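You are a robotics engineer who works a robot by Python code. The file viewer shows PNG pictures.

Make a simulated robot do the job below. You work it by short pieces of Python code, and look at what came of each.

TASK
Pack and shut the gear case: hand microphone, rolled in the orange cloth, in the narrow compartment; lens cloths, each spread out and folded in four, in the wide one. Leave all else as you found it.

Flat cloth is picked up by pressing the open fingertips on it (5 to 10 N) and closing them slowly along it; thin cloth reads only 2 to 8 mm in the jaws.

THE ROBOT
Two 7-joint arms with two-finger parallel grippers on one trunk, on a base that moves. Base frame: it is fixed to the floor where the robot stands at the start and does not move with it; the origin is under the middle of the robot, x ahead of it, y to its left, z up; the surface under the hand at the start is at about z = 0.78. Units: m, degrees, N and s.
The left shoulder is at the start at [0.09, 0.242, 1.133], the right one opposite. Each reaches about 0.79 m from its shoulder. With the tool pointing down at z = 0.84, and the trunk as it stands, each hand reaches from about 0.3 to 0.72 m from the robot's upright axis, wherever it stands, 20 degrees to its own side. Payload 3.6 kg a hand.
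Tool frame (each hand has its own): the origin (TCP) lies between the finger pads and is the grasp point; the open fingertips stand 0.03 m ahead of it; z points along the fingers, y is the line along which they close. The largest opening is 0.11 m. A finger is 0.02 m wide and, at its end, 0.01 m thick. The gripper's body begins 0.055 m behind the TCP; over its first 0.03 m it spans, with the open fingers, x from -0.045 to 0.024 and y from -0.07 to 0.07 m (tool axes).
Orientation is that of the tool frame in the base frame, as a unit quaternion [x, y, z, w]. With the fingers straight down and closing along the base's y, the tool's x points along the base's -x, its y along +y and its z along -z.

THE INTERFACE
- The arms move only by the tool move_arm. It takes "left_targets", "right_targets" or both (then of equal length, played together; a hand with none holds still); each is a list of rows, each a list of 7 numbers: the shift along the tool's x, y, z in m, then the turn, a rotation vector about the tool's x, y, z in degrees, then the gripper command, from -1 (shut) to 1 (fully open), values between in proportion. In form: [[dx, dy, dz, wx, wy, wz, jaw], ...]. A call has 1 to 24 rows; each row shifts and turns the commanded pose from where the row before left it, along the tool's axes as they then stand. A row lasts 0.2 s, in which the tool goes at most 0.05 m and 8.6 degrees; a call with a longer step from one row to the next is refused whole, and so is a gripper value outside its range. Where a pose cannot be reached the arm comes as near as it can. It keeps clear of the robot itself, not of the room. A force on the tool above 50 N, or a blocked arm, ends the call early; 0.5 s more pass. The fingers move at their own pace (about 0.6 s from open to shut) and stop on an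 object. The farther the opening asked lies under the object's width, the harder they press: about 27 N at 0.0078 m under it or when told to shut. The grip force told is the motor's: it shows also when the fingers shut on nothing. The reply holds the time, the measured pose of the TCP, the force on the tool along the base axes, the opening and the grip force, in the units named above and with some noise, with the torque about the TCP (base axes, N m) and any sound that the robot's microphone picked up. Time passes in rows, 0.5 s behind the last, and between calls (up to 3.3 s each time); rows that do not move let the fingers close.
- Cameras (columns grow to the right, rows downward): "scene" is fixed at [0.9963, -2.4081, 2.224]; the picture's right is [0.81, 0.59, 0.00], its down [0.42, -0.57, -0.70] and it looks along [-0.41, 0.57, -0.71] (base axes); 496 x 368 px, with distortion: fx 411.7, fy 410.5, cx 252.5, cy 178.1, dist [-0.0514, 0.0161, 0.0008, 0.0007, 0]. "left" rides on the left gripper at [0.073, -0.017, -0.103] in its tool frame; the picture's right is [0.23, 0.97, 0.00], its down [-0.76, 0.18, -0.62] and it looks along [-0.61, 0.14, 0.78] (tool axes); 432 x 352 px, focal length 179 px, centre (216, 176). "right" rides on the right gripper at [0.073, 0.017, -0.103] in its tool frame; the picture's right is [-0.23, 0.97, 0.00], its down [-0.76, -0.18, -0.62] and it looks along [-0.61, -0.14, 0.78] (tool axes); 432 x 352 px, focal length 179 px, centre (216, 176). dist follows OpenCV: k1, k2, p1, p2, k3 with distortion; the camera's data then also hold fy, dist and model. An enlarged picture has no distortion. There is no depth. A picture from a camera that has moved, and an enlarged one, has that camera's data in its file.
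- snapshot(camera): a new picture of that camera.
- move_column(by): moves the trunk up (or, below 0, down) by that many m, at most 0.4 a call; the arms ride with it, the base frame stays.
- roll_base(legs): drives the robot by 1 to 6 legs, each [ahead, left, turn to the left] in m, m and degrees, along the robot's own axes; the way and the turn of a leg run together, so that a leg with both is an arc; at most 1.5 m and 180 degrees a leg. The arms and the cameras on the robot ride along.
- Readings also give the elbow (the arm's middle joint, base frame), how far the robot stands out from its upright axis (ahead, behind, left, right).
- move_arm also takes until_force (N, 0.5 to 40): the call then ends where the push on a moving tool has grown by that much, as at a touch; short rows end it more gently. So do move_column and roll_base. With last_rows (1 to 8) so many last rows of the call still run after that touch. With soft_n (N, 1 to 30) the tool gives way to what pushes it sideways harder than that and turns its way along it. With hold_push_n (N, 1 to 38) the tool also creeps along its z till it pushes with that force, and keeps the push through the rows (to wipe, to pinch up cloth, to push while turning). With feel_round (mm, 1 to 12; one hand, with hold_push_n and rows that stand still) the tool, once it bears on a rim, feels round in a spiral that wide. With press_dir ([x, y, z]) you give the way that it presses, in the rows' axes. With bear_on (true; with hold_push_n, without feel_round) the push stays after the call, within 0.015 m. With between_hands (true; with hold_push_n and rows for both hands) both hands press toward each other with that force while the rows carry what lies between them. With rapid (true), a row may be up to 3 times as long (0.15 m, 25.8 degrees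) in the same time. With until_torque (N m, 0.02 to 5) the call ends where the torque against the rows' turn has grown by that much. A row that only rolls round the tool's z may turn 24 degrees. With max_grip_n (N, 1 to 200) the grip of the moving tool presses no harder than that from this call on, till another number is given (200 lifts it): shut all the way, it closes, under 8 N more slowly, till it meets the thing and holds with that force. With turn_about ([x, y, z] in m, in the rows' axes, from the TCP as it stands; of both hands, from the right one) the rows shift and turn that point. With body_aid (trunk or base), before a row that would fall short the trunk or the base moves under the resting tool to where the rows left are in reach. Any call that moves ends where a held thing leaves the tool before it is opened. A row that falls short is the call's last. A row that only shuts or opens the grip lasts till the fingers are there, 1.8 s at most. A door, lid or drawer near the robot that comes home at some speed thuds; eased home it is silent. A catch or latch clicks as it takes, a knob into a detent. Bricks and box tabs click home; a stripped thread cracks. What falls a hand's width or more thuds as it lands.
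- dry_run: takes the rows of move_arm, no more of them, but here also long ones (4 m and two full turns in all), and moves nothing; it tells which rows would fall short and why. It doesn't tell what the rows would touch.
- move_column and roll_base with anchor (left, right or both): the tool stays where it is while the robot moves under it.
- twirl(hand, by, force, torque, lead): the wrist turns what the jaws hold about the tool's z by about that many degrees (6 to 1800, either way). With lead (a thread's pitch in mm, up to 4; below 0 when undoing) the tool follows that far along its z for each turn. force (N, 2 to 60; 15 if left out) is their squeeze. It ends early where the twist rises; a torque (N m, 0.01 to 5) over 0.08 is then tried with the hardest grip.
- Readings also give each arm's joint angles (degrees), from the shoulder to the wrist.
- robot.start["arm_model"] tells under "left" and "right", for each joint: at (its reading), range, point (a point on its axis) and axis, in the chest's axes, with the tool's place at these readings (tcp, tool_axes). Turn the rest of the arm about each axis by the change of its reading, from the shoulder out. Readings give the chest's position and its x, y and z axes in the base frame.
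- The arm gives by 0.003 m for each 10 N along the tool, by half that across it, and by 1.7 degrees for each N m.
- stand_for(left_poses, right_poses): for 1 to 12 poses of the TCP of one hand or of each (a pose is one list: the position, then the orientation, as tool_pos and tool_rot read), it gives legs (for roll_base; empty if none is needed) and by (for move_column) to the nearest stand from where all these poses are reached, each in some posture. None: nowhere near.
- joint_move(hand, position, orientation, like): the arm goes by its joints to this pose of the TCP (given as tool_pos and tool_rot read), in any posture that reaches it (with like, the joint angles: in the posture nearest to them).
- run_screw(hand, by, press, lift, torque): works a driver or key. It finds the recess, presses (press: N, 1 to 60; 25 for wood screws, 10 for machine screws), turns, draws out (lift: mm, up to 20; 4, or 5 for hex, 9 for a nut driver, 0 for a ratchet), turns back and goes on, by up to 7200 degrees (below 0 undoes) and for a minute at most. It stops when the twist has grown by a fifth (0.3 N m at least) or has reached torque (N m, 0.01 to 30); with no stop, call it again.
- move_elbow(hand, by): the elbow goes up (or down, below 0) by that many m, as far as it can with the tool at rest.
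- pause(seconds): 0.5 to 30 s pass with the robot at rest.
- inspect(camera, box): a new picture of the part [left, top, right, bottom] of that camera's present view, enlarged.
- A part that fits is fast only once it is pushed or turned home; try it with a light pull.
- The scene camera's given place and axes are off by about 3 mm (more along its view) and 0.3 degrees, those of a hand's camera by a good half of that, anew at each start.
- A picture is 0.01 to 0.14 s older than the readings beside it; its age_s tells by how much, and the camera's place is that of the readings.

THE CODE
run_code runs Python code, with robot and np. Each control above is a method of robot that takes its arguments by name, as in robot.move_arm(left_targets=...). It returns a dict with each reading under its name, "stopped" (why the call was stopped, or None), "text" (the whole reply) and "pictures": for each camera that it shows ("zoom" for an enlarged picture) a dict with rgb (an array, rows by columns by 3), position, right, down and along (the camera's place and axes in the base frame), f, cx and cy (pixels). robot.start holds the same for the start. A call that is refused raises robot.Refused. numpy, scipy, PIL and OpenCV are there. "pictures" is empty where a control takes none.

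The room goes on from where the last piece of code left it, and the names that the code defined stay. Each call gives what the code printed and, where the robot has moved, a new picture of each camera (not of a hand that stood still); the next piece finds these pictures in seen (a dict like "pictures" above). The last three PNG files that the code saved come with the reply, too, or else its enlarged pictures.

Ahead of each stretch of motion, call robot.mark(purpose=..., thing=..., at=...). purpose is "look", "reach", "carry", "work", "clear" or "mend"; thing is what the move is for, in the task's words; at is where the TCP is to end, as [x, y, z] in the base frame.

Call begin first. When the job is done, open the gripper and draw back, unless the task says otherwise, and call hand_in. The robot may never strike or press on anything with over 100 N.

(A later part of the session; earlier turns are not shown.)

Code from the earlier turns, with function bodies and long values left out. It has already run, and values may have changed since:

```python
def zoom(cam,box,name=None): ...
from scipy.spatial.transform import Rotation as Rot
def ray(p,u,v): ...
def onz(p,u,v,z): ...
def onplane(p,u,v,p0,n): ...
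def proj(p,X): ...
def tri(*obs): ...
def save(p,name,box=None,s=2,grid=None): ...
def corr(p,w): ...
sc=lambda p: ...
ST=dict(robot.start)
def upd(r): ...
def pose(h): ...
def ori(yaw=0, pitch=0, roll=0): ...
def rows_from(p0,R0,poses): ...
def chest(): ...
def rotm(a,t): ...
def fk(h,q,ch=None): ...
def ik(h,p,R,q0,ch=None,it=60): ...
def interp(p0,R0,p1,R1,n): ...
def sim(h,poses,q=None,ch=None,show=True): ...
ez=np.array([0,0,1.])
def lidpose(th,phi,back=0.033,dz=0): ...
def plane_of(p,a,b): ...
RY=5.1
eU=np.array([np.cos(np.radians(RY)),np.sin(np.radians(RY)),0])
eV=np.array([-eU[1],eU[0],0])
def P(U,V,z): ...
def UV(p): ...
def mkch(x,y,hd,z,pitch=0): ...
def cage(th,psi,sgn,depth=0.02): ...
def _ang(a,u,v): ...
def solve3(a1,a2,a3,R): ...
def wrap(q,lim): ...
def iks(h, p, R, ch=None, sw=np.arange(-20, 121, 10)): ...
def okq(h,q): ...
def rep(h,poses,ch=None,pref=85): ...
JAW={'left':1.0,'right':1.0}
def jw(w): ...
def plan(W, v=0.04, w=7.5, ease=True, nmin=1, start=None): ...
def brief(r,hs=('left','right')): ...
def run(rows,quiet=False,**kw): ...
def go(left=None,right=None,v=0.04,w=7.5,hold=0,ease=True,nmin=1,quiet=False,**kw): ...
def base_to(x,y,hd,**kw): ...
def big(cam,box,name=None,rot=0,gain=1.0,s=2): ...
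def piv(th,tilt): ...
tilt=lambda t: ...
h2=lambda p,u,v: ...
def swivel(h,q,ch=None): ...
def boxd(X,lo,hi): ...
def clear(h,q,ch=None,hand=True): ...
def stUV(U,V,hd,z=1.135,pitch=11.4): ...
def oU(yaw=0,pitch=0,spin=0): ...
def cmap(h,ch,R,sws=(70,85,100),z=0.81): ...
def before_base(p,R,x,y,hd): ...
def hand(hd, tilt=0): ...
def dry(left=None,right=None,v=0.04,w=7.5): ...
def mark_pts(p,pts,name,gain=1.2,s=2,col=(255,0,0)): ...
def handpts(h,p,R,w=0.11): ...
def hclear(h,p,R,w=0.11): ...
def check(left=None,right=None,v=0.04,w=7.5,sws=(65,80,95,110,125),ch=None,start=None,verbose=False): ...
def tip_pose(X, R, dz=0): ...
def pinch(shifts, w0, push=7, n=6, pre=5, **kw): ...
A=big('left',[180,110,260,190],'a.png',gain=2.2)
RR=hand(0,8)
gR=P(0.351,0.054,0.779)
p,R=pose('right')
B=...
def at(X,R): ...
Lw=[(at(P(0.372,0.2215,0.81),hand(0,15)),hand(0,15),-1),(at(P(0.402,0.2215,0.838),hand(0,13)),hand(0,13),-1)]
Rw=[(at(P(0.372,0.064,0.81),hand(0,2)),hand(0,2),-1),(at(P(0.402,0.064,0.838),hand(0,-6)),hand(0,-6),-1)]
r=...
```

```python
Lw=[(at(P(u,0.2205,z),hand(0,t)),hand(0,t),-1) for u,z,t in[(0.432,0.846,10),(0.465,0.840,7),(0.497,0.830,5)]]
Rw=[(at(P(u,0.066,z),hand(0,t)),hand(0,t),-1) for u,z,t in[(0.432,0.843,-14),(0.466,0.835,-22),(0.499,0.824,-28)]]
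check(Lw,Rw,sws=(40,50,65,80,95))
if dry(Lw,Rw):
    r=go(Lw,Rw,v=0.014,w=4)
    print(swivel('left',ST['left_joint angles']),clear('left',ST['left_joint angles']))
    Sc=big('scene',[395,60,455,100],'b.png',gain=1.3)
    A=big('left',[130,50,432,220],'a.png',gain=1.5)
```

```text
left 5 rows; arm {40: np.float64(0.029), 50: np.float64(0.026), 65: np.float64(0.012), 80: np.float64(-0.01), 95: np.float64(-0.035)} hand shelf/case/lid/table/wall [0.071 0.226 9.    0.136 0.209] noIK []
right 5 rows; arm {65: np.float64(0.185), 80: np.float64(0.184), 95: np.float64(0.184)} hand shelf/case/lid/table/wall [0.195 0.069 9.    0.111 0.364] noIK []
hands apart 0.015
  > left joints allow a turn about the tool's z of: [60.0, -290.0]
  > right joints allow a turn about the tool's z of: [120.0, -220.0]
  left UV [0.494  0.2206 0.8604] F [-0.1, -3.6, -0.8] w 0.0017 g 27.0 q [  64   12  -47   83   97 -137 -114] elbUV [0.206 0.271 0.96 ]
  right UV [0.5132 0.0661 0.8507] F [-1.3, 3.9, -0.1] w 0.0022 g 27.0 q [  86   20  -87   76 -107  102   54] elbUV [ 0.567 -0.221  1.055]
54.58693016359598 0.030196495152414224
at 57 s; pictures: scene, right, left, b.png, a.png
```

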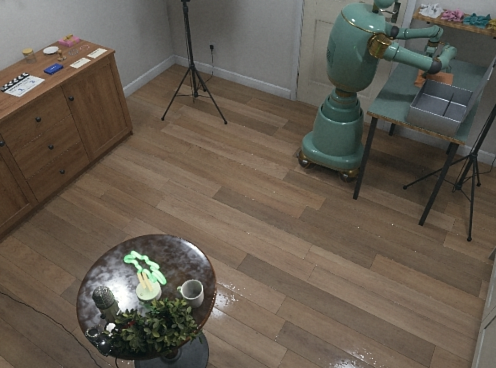

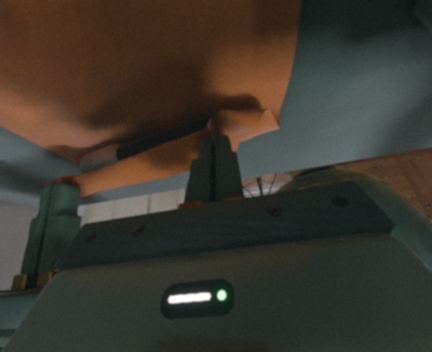

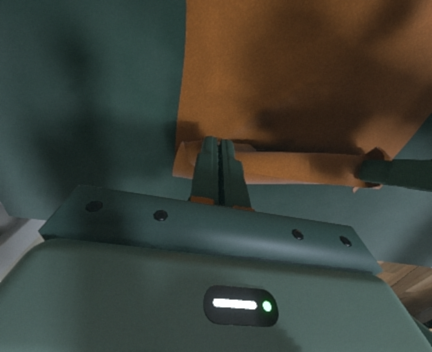

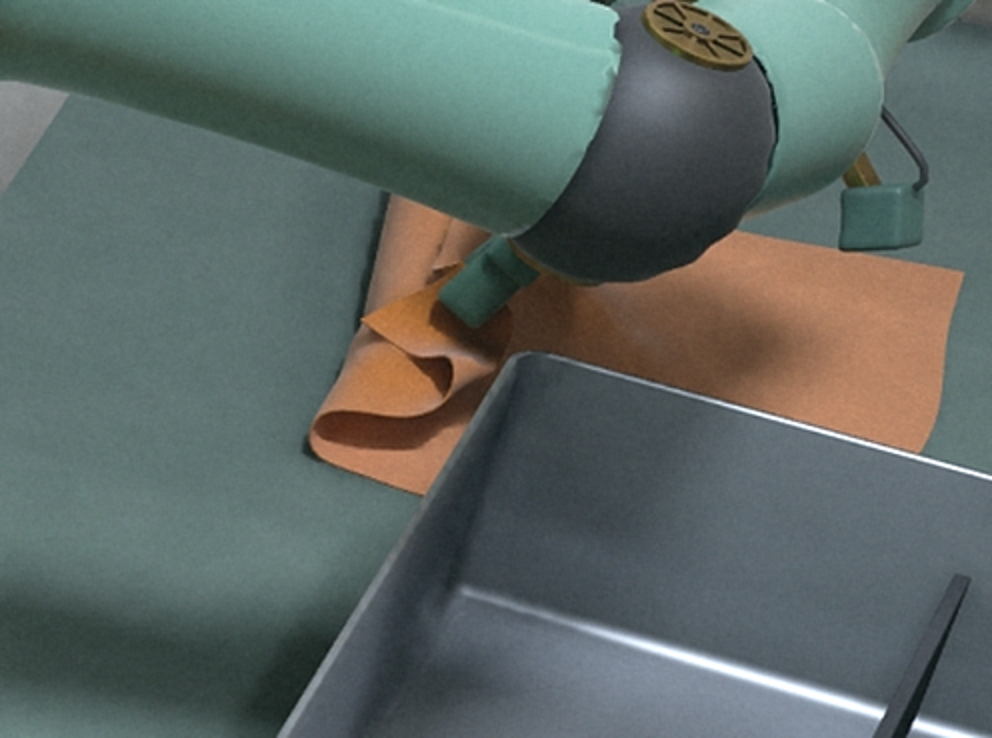

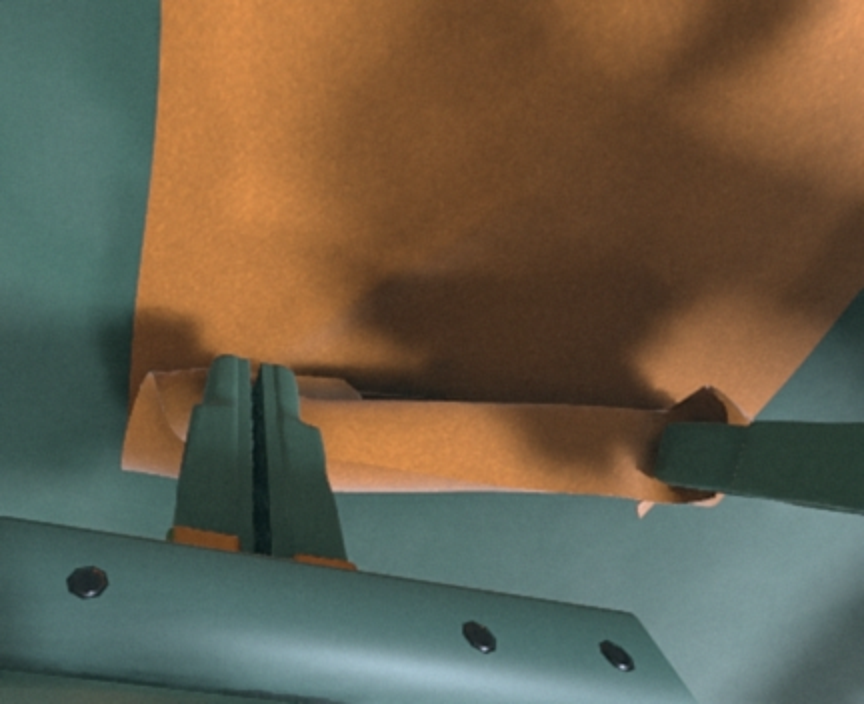

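```python
B=big('right',[30,70,300,220],'a.png',gain=2.4)
print('fold back',[UV(onz(*h2(A,u,v),0.795)) for u,v in[(123,468),(340,490),(560,492)]],UV(onz(*h2(Sc,310,440),0.787)))
print('front',[UV(onz(*h2(A,u,v),0.82)) for u,v in[(310,378),(450,402),(650,410)]])
print('corner',tri(h2(Sc,360,320),h2(A,640,515)),UV(tri(h2(Sc,360,320),h2(A,640,515))[0]))
mark_pts(B,[P(u,v,0.78) for u in(0.46,0.48,0.50) for v in(0.05,0.11,0.17,0.23)],'b.png',gain=2.4)
```

```text
fold back [array([0.4338, 0.2574, 0.795 ]), array([0.4417, 0.1665, 0.795 ]), array([0.4604, 0.0725, 0.795 ])] [ 0.4667 -0.0037  0.787 ]
front [array([0.498 , 0.2003, 0.82  ]), array([0.4997, 0.1527, 0.82  ]), array([0.5113, 0.0853, 0.82  ])]
corner (array([0.4593, 0.091 , 0.8123]), [0.0007, 0.0007]) [0.4656 0.0499 0.8123]
at 57 s; pictures: a.png, b.png
```

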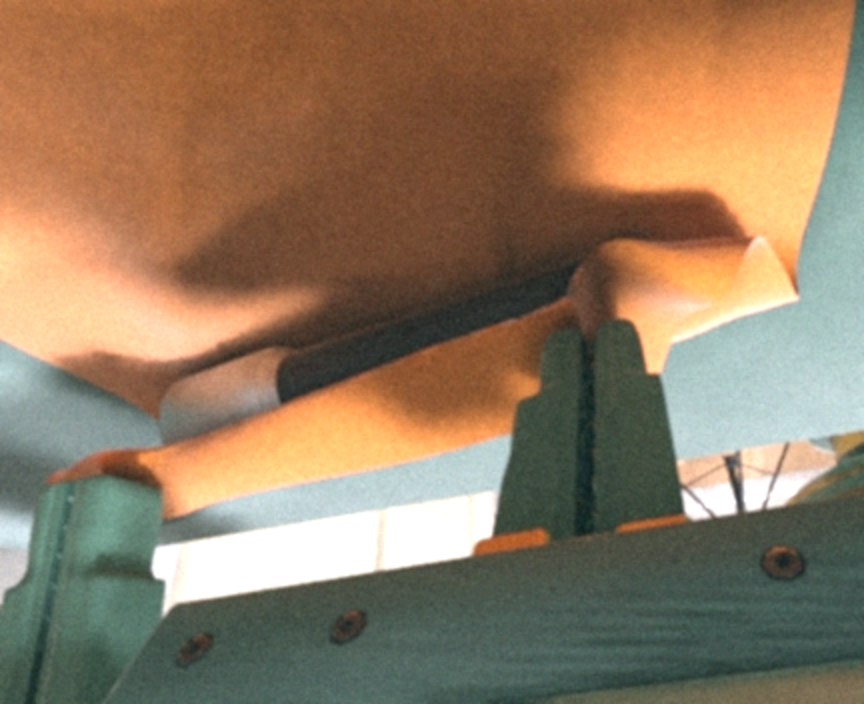

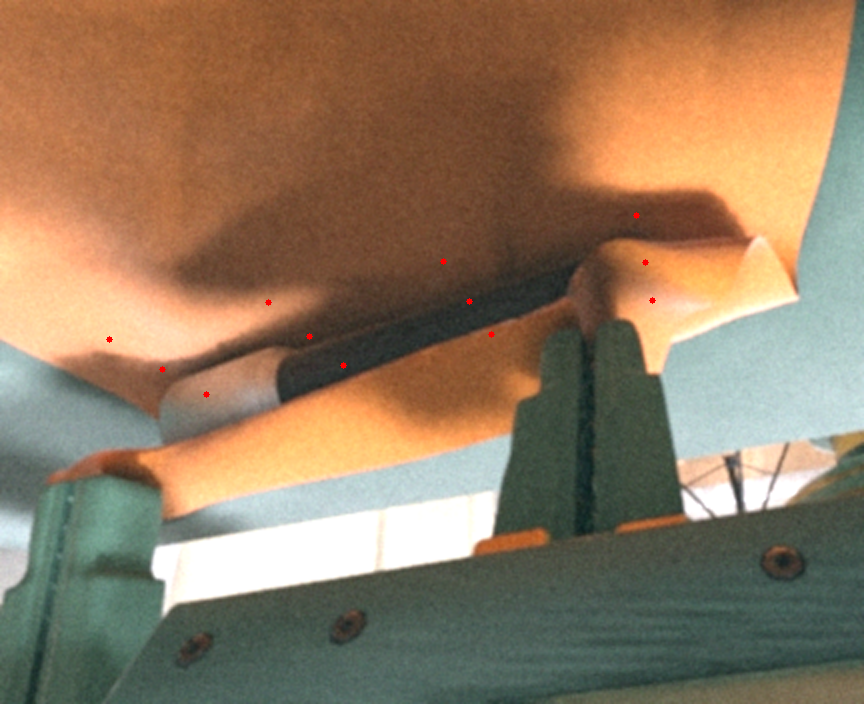

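```python
R5=hand(0,5)
Lw=[(at(P(0.510,0.2195,0.826),R5),R5,-1)]
r=go(Lw,v=0.008,quiet=True)
r=run({'left':[[0,0,0,0,0,0,jw(0.022)]]},quiet=True)
Lw=[(at(P(0.522,0.2195,0.848),hand(0,10)),hand(0,10),jw(0.03)),(P(0.49,0.215,0.905),hand(0,25),jw(0.05))]
check(Lw,sws=(40,50,65))
r=go(Lw,v=0.025,w=6)
Sc=big('scene',[395,60,455,100],'b.png',gain=1.3)
A=big('left',[130,70,400,220],'a.png',gain=1.5)
B=big('right',[30,70,300,220],'c.png',gain=2.4)
```

```text
left 4 rows; arm {40: np.float64(0.03), 50: np.float64(0.024), 65: np.float64(0.006)} hand shelf/case/lid/table/wall [0.049 0.227 9.    0.144 0.21 ] noIK []
  > left joints allow a turn about the tool's z of: [50.0, -290.0]
  left UV [0.4903 0.2157 0.905 ] F [-0.4, -0.2, -0.6] w 0.0498 g 0.0 q [  56   17  -40  104   83 -125 -119] elbUV [0.168 0.28  0.934]
at 60 s; pictures: scene, left, b.png, a.png, c.png
```

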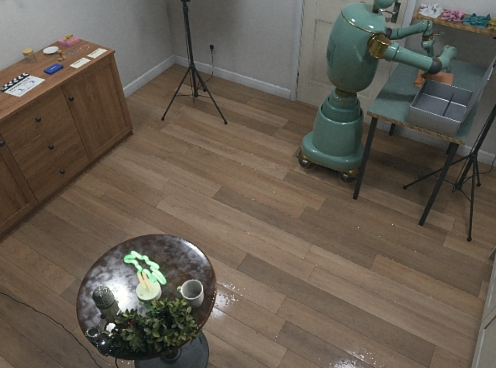

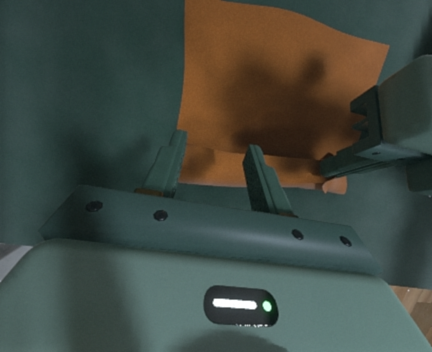

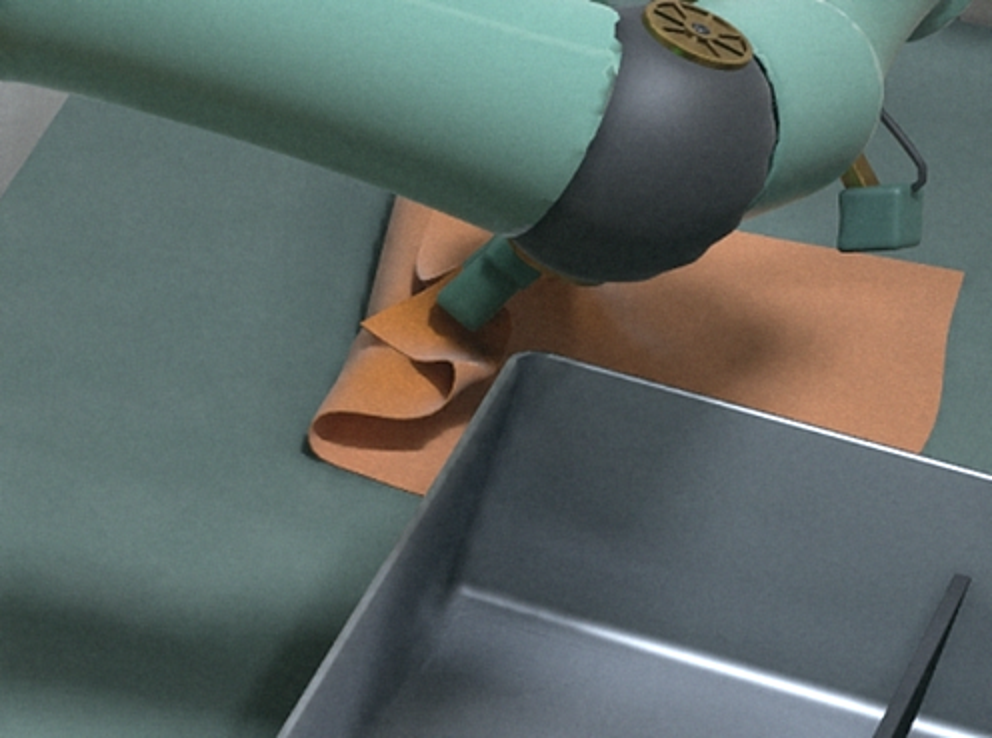

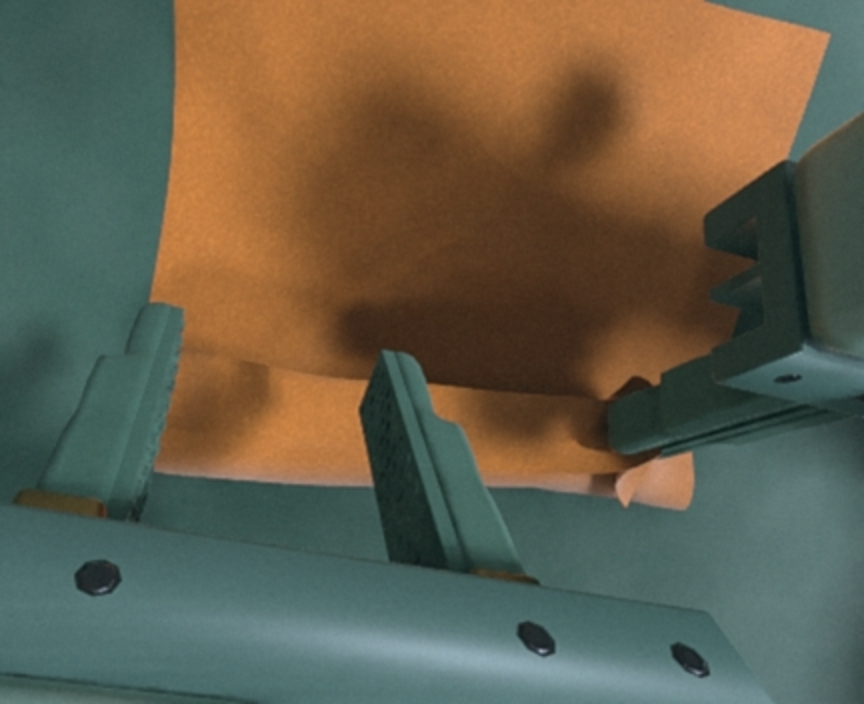

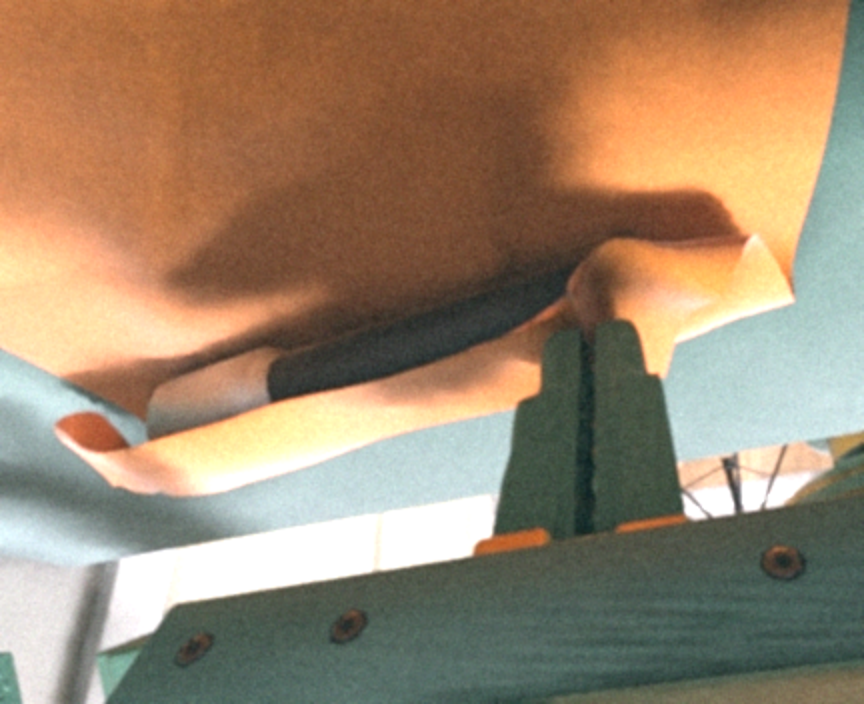

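```python
R1=hand(0,-48)
Rw=[(at(P(0.509,0.066,0.818),R1),R1,-1)]
check(right=Rw)
if dry(right=Rw):
    r=go(right=Rw,w=6,quiet=True)
    r=run({'right':[[0,0,0,0,0,0,jw(0.02)]]},quiet=True)
    robot.mark(purpose="clear",thing="orange cloth",at=list(P(0.6,-0.02,0.93)))
    Rw=[(at(P(0.535,0.066,0.83),R1),R1,jw(0.025)),(P(0.59,0.04,0.90),hand(25,-20),jw(0.05)),(P(0.60,-0.015,0.93),hand(75,5),jw(0.075))]
    check(right=Rw)
    if dry(right=Rw): r=go(right=Rw,v=0.03)
    Sc=big('scene',[395,60,455,100],'b.png',gain=1.3)
    A=big('left',[130,70,400,220],'a.png',gain=1.5)
```

```text
right 4 rows; arm {65: np.float64(0.193), 80: np.float64(0.193), 95: np.float64(0.193), 110: np.float64(0.193), 125: np.float64(0.193)} hand shelf/case/lid/table/wall [0.208 0.068 9.    0.053 0.364] noIK []
right 15 rows; arm {65: np.float64(0.177), 80: np.float64(0.177), 95: np.float64(0.177), 110: np.float64(0.177), 125: np.float64(0.177)} hand shelf/case/lid/table/wall [0.199 0.04  0.169 0.062 0.361] noIK []
  > right joints allow a turn about the tool's z of: [210.0, -170.0]
  right UV [ 0.5996 -0.0153  0.9294] F [-0.1, 0.1, 0.1] w 0.0753 g 0.1 q [ 106   40  -98  102 -118   95   -8] elbUV [ 0.591 -0.32   1.148]
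at 66 s; pictures: scene, right, b.png, a.png
```

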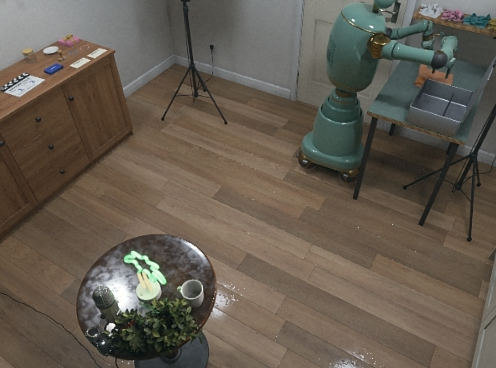

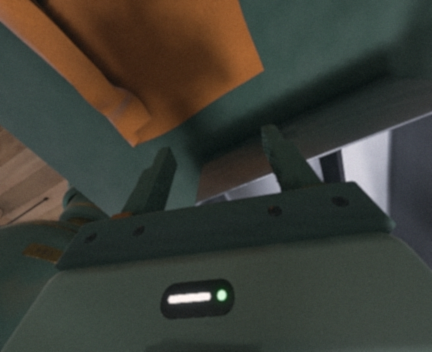

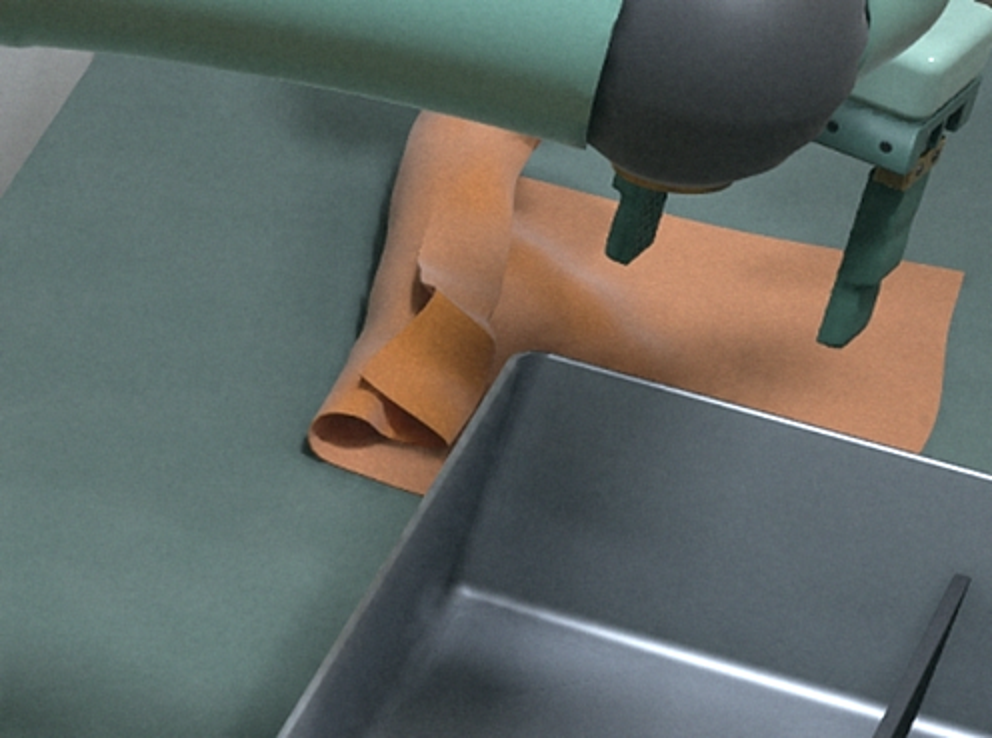

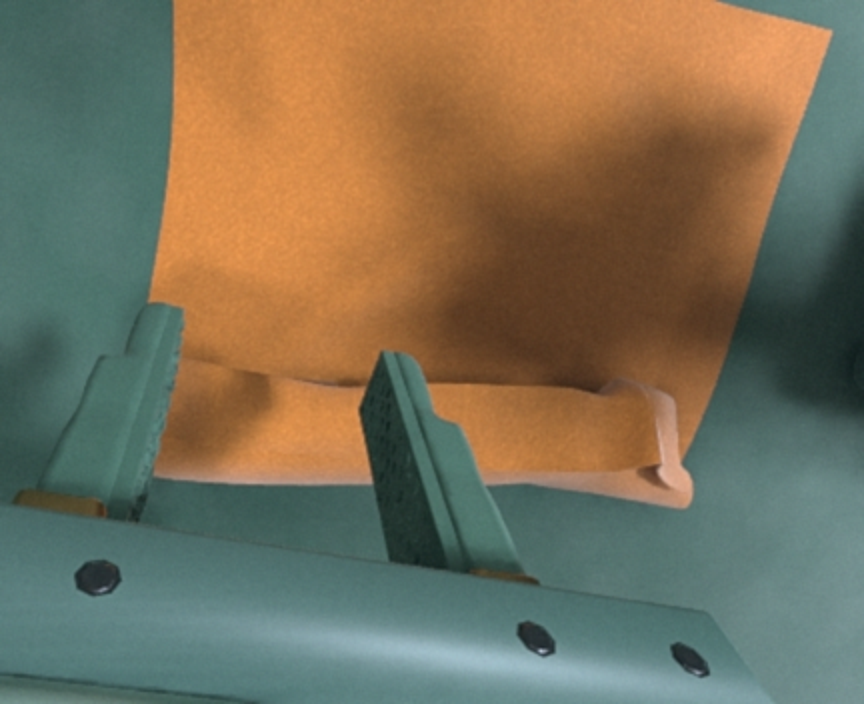

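```python
B=big('right',[0,0,200,163],'c.png',gain=1.9)
print('back',[UV(onz(*h2(A,u,v),0.797)) for u,v in[(160,478),(340,485),(520,484),(620,500),(688,508)]])
print('hem edge',[UV(onz(*h2(A,u,v),0.822)) for u,v in[(170,468),(340,472),(500,472),(600,470),(650,466)]])
print('front',[UV(onz(*h2(A,u,v),0.81)) for u,v in[(190,358),(340,386),(500,385),(590,392),(620,380)]])
print('scene back',[UV(onz(*h2(Sc,u,v),0.80)) for u,v in[(412,130),(390,200),(380,280),(363,335)]])
print('scene hem',[UV(onz(*h2(Sc,u,v),0.822)) for u,v in[(432,205),(420,262),(440,292),(360,378)]])
```

```text
back [array([0.438 , 0.2438, 0.797 ]), array([0.449 , 0.1677, 0.797 ]), array([0.4644, 0.0874, 0.797 ]), array([0.4658, 0.0377, 0.797 ]), array([0.4682, 0.0029, 0.797 ])]
hem edge [array([0.4505, 0.2396, 0.822 ]), array([0.4609, 0.1759, 0.822 ]), array([0.4728, 0.1128, 0.822 ]), array([0.4813, 0.0717, 0.822 ]), array([0.4869, 0.0512, 0.822 ])]
front [array([0.4908, 0.2399, 0.81  ]), array([0.492 , 0.1811, 0.81  ]), array([0.5054, 0.1172, 0.81  ]), array([0.5103, 0.0787, 0.81  ]), array([0.5176, 0.0677, 0.81  ])]
scene back [array([0.4398, 0.2334, 0.8   ]), array([0.4472, 0.1721, 0.8   ]), array([0.4607, 0.1072, 0.8   ]), array([0.4663, 0.0618, 0.8   ])]
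scene hem [array([0.4681, 0.1355, 0.822 ]), array([0.4757, 0.0888, 0.822 ]), array([0.4887, 0.0699, 0.822 ]), array([ 0.4787, -0.0098,  0.822 ])]
at 66 s; pictures: c.png
```

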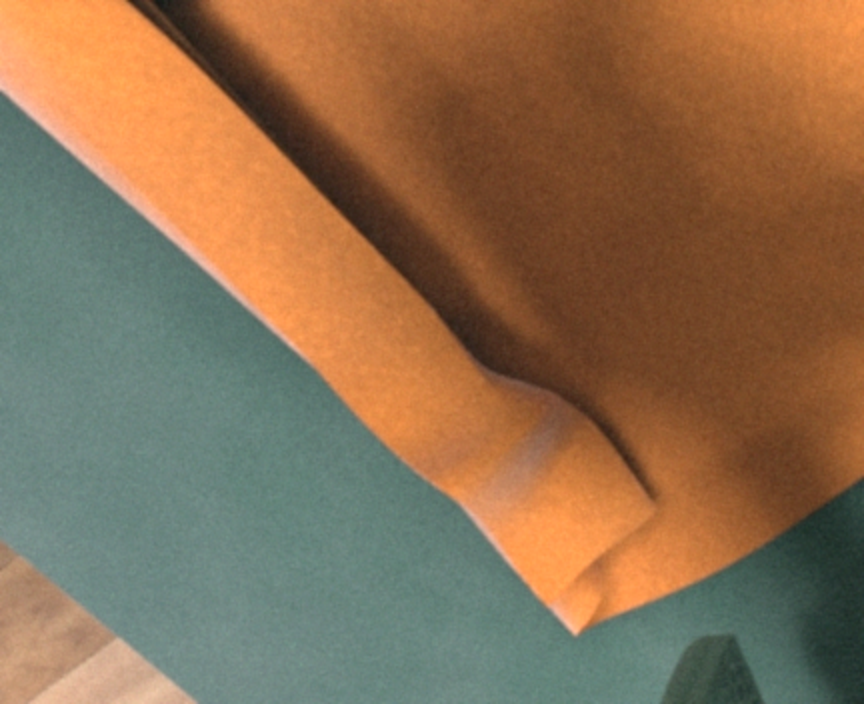

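```python
PSI=27
def rollpose(U,V,yaw,r=0.0245,zc=0.80,gap=0.006,zt=0.02,bank=3):
    R=ori(yaw+RY,90-PSI,bank)*Rot.from_euler('z',180,degrees=True)
    return P(U,V,zc)+R.apply([r+gap+0.01,0,-zt]),R
def stroke(s,yaw,dyaw=0,push=4.5,n=7,pre=3):
    p,R=pose('left');poses=[];pp=p.copy()
    for k in range(n):
        Rk=Rot.from_euler('z',dyaw*(k+1)/n,degrees=True)*R
        hv=Rot.from_euler('z',yaw+RY+dyaw*(k+.5)/n,degrees=True).apply([1,0,0])
        pp=pp+s/n*(hv+Rk.apply([0,0,1]));poses.append((pp,Rk,JAW['left']))
    rows=[[0,0,0,0,0,0,JAW['left']]]*pre+rows_from(p,R,poses)
    return run({'left':rows},hold_push_n=push,press_dir=[-1,0,0])
p1,R1=rollpose(0.476,0.128,8)
print(UV(p1),R1.apply([0,1,0]),R1.apply([1,0,0]))
Lw=[(P(0.465,0.16,0.885),hand(5,48),jw(0.05)),(p1+R1.apply([0.012,0,-0.002]),R1,jw(0.05)),(p1,R1,jw(0.05))]
check(Lw+[(p1+0.048*(eU+R1.apply([0,0,1])),R1,0)],sws=(10,20,30,40,50,65))
robot.mark(purpose="work",thing="hand microphone, rolled in the orange cloth",at=list(p1+0.048*(eU+R1.apply([0,0,1]))))
if dry(Lw):
    r=go(Lw,v=0.03)
    print(swivel('left',ST['left_joint angles']))
    A=big('left',[130,60,400,220],'a.png',gain=1.5)
    Sc=big('scene',[395,60,455,100],'b.png',gain=1.3)
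    B=big('right',[0,0,200,163],'c.png',gain=1.9)
```

```text
[0.4769 0.1257 0.8451] [ 0.2263 -0.9726 -0.0523] [0.4527 0.0575 0.8898]
left 9 rows; arm {10: np.float64(0.045), 20: np.float64(0.045), 30: np.float64(0.045), 40: np.float64(0.043), 50: np.float64(0.036), 65: np.float64(0.017)} hand shelf/case/lid/table/wall [0.058 0.126 9.    0.022 0.224] noIK []
  > left joints allow a turn about the tool's z of: [150.0, -80.0]
  left UV [0.4766 0.1253 0.8456] F [-0.4, 0.1, -0.5] w 0.0498 g 0.0 q [  29   19  -52  119    9  -72 -123] elbUV [0.06  0.218 0.849]
49.96261541227045
at 67 s; pictures: scene, left, a.png, b.png, c.png
```

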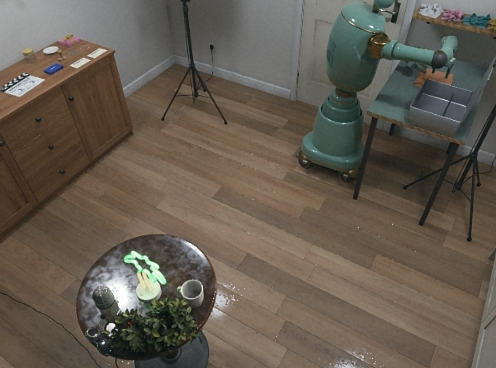

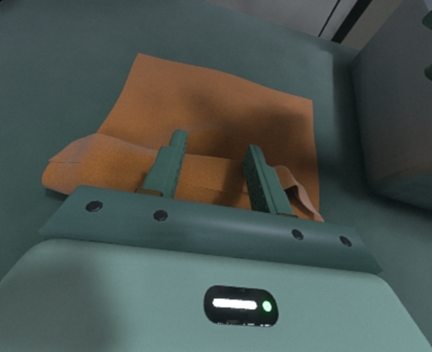

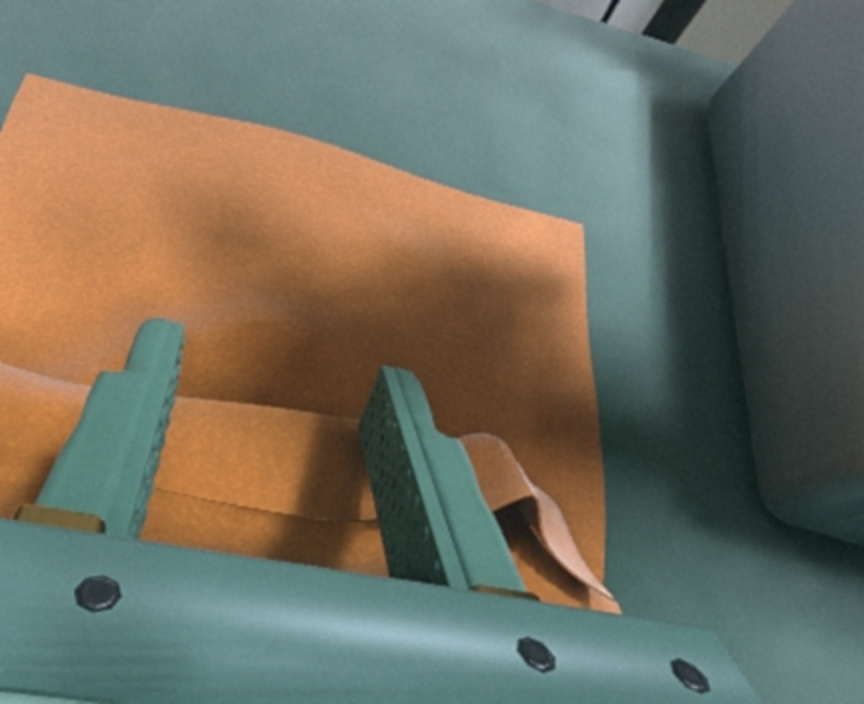

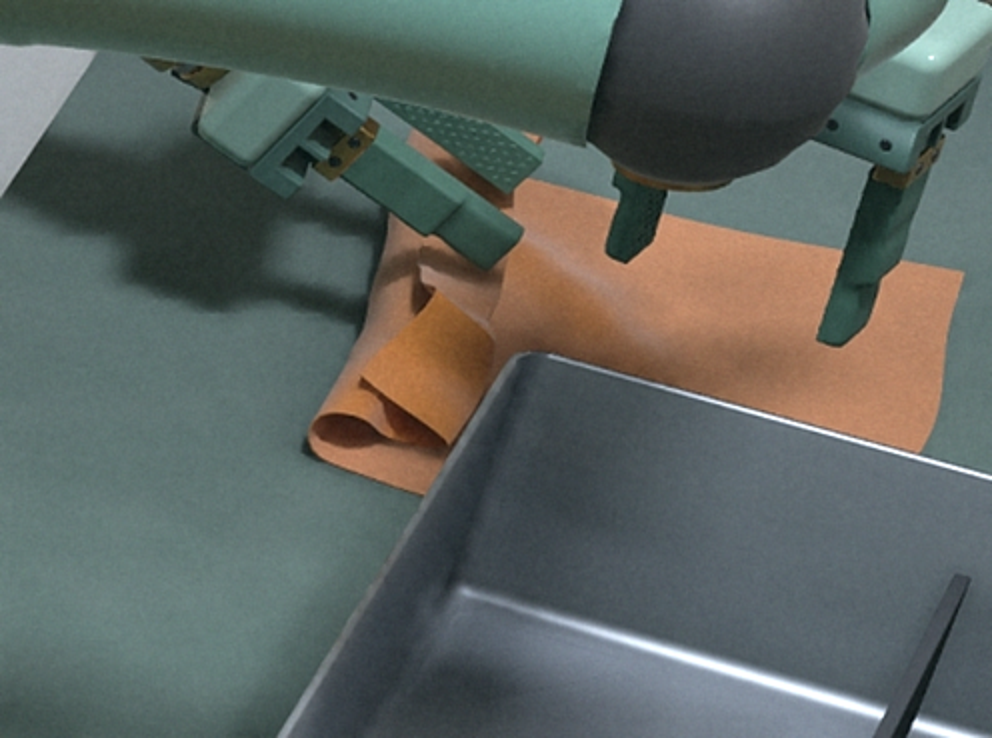

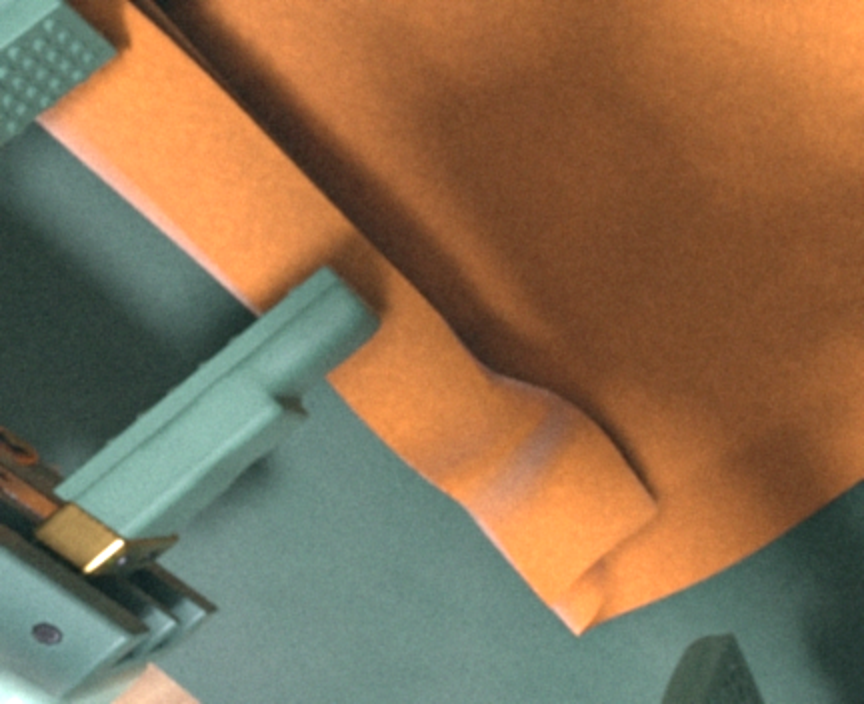

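```python
r=stroke(0.045,8,dyaw=-2,pre=4)
print(r['left_torque'])
A=big('left',[60,60,360,220],'a.png',gain=1.5)
Sc=big('scene',[395,60,455,100],'b.png',gain=1.3)
B=big('right',[20,0,240,180],'c.png',gain=1.9)
```

```text
> left joints allow a turn about the tool's z of: [150.0, -80.0]
  left UV [0.5506 0.135  0.8102] F [-1.5, -1.9, 8.5] w 0.0498 g 0.1 q [  38   14  -56   98    8  -59 -125] elbUV [0.117 0.219 0.865]
[0.34, 0.43, 0.15]
at 70 s; pictures: scene, left, a.png, b.png, c.png
```

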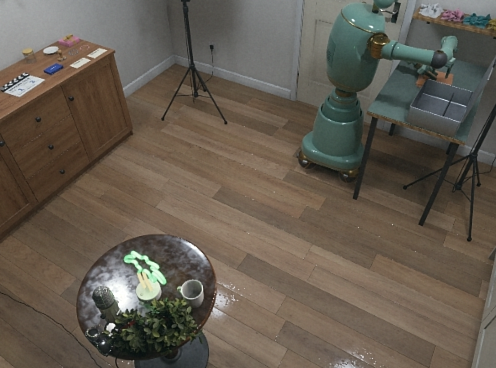

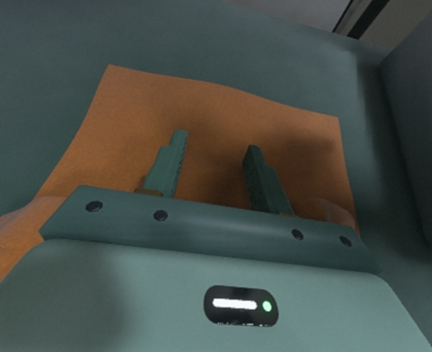

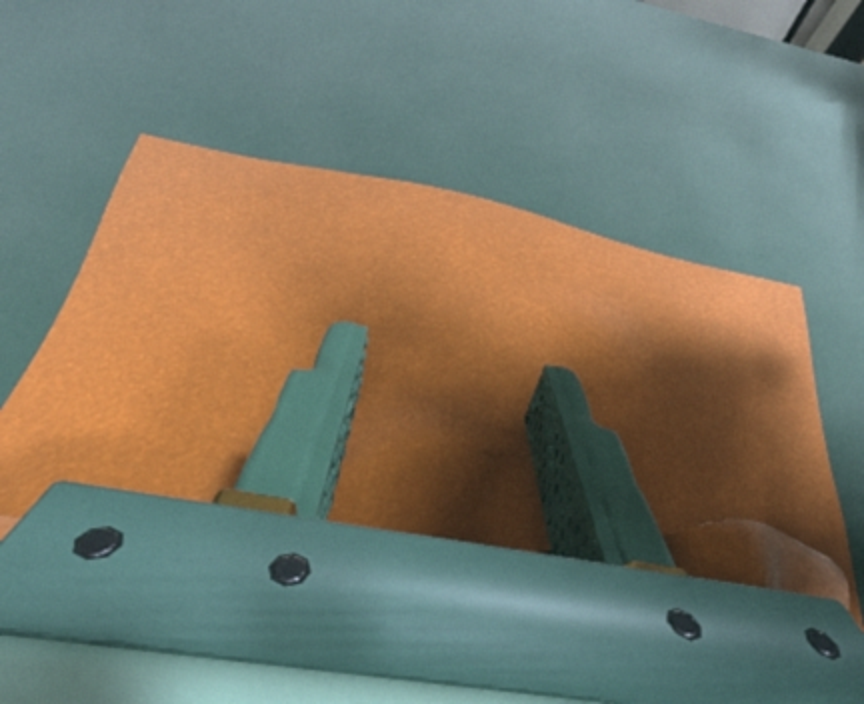

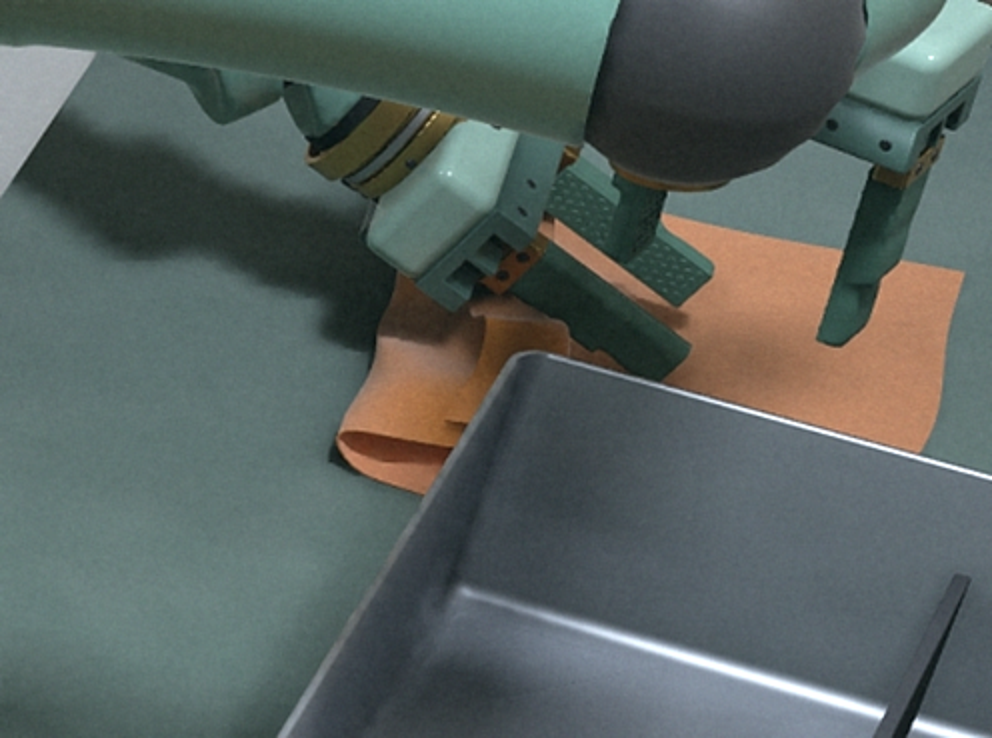

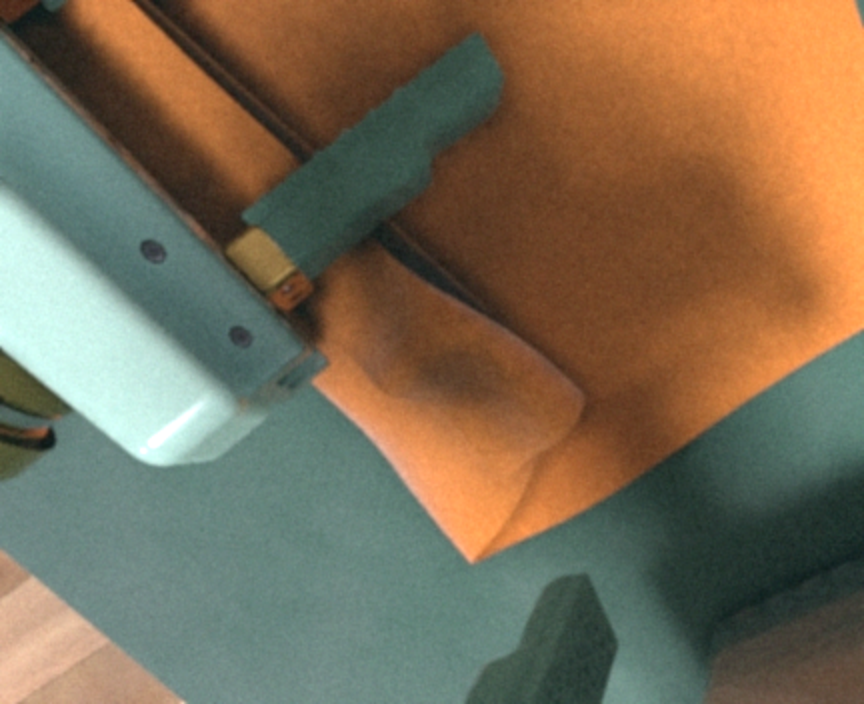

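```python
print('flap front',[UV(onz(*h2(B,u,v),0.805)) for u,v in[(150,30),(290,155),(385,248),(470,305),(583,400)]])
print('mic front',[UV(onz(*h2(B,u,v),0.792)) for u,v in[(170,25),(305,150),(395,228),(465,295)]])
print('scene back',[UV(onz(*h2(Sc,u,v),0.80)) for u,v in[(395,275),(378,335),(370,375)]],UV(onz(*h2(Sc,337,440),0.79)))
print('far corners',UV(onz(*h2(A,140,134),0.777)),UV(onz(*h2(A,801,288),0.777)))
B2=big('right',[40,0,170,106],'a.png',gain=2.6)
Sc2=big('scene',[405,72,435,94],'b.png',gain=1.6)
```

```text
flap front [array([0.5106, 0.1518, 0.805 ]), array([0.5217, 0.1176, 0.805 ]), array([0.5288, 0.0897, 0.805 ]), array([0.5407, 0.0671, 0.805 ]), array([0.5546, 0.0297, 0.805 ])]
mic front [array([0.5094, 0.1561, 0.792 ]), array([0.5203, 0.1206, 0.792 ]), array([0.5295, 0.0947, 0.792 ]), array([0.5361, 0.0714, 0.792 ])]
scene back [array([0.4649, 0.1141, 0.8   ]), array([0.4714, 0.0648, 0.8   ]), array([0.4768, 0.0332, 0.8   ])] [ 0.4766 -0.0036  0.79  ]
far corners [0.6595 0.276  0.777 ] [0.6741 0.0046 0.777 ]
at 70 s; pictures: a.png, b.png
```

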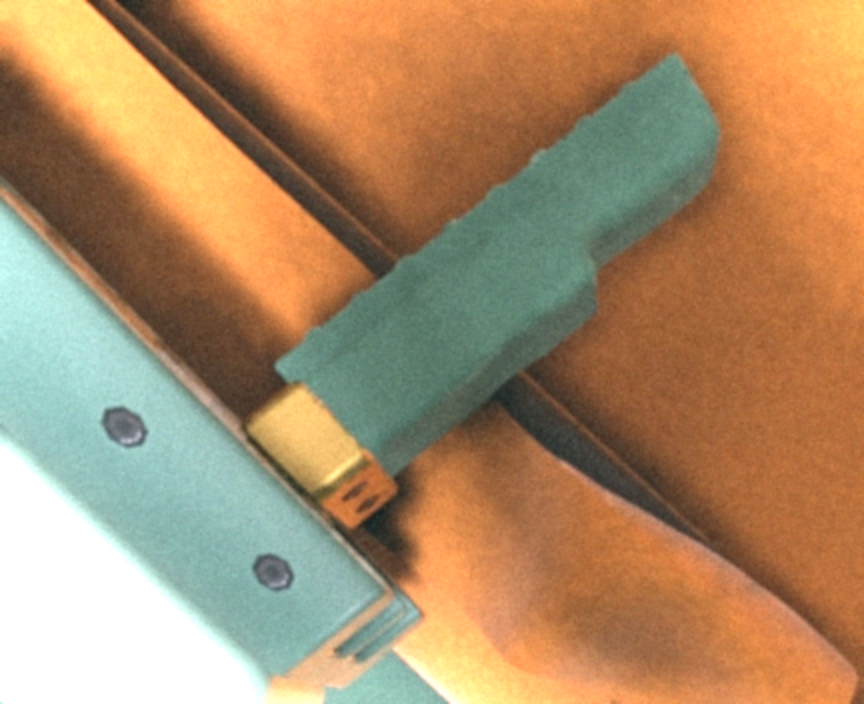

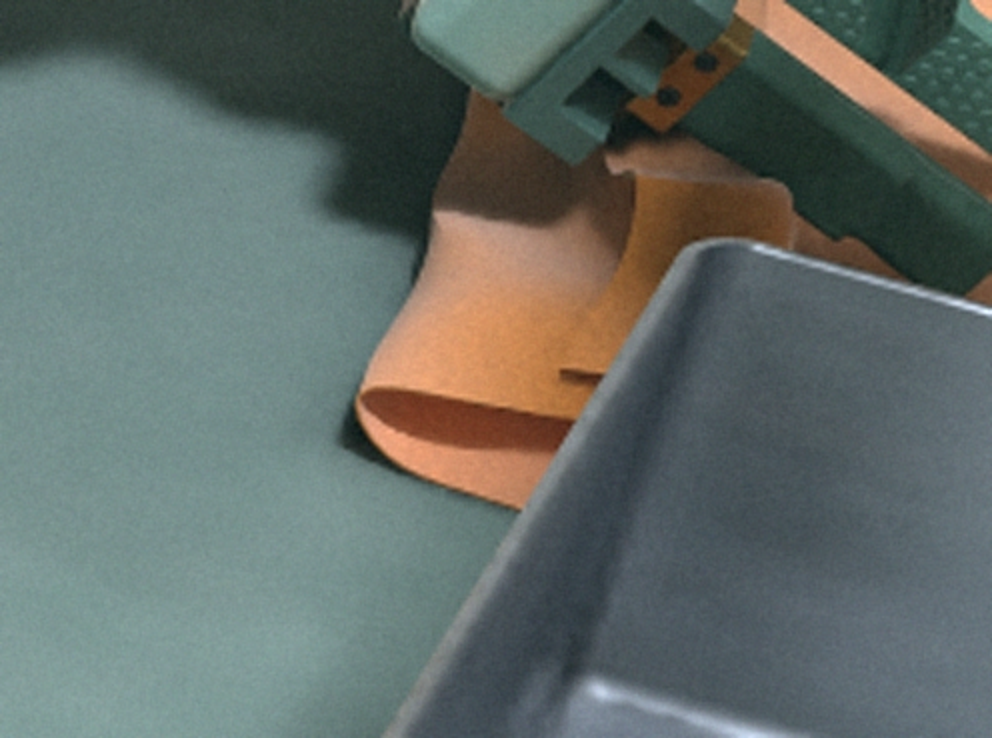

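```python
def flat(yaw,psi=2):
    return ori(yaw+RY,90-psi)*Rot.from_euler('z',270,degrees=True)
Rf=flat(12);print(Rf.as_matrix())
p,R=pose('left')
Lw=[(p+R.apply([0.022,0,-0.004]),R,jw(0.055)),(P(0.52,0.15,0.89),ori(10+RY,75)*Rot.from_euler('z',215,degrees=True),jw(0.08)),(P(0.482,0.155,0.92),Rf,1)]
pr,Rr=pose('right')
Rw=[(pr+ez*0.005,None,None),(P(0.61,-0.03,0.955),hand(78,8),None),(P(0.62,-0.04,0.975),hand(85,12),None)]
check(Lw,Rw,sws=(20,35,50,65,80,95))
if dry(Lw,Rw):
    r=go(Lw,Rw,v=0.03)
    Sc=big('scene',[395,60,455,100],'b.png',gain=1.3)
    A=big('left',[100,30,400,260],'a.png',gain=1.5)
    B=big('right',[20,0,260,190],'c.png',gain=1.9)
```

```text
[[ 0.294  -0.0334  0.9552]
 [-0.9558 -0.0103  0.2939]
 [ 0.     -0.9994 -0.0349]]
left 14 rows; arm {20: np.float64(0.177), 35: np.float64(0.177), 50: np.float64(0.171), 65: np.float64(0.152), 80: np.float64(0.12), 95: np.float64(0.085)} hand shelf/case/lid/table/wall [0.134 0.13  9.    0.029 0.277] noIK []
right 14 rows; arm {65: np.float64(0.292), 80: np.float64(0.282), 95: np.float64(0.282)} hand shelf/case/lid/table/wall [0.232 0.041 0.145 0.21  0.432] noIK []
hands apart 0.065
  > left joints allow a turn about the tool's z of: [80.0, -240.0]
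  > right joints allow a turn about the tool's z of: [220.0, -150.0]
  left UV [0.4809 0.1576 0.9146] F [0.2, -0.6, -1.0] w 0.1078 g 0.0 q [  57   34  -85  120  -20  -74 -159] elbUV [0.095 0.327 0.941]
  right UV [ 0.6213 -0.0404  0.9749] F [-0.5, -0.2, -0.2] w 0.0753 g 0.0 q [ 109   48  -95  105 -113   93  -23] elbUV [ 0.585 -0.367  1.161]
at 74 s; pictures: scene, right, left, b.png, a.png, c.png
```

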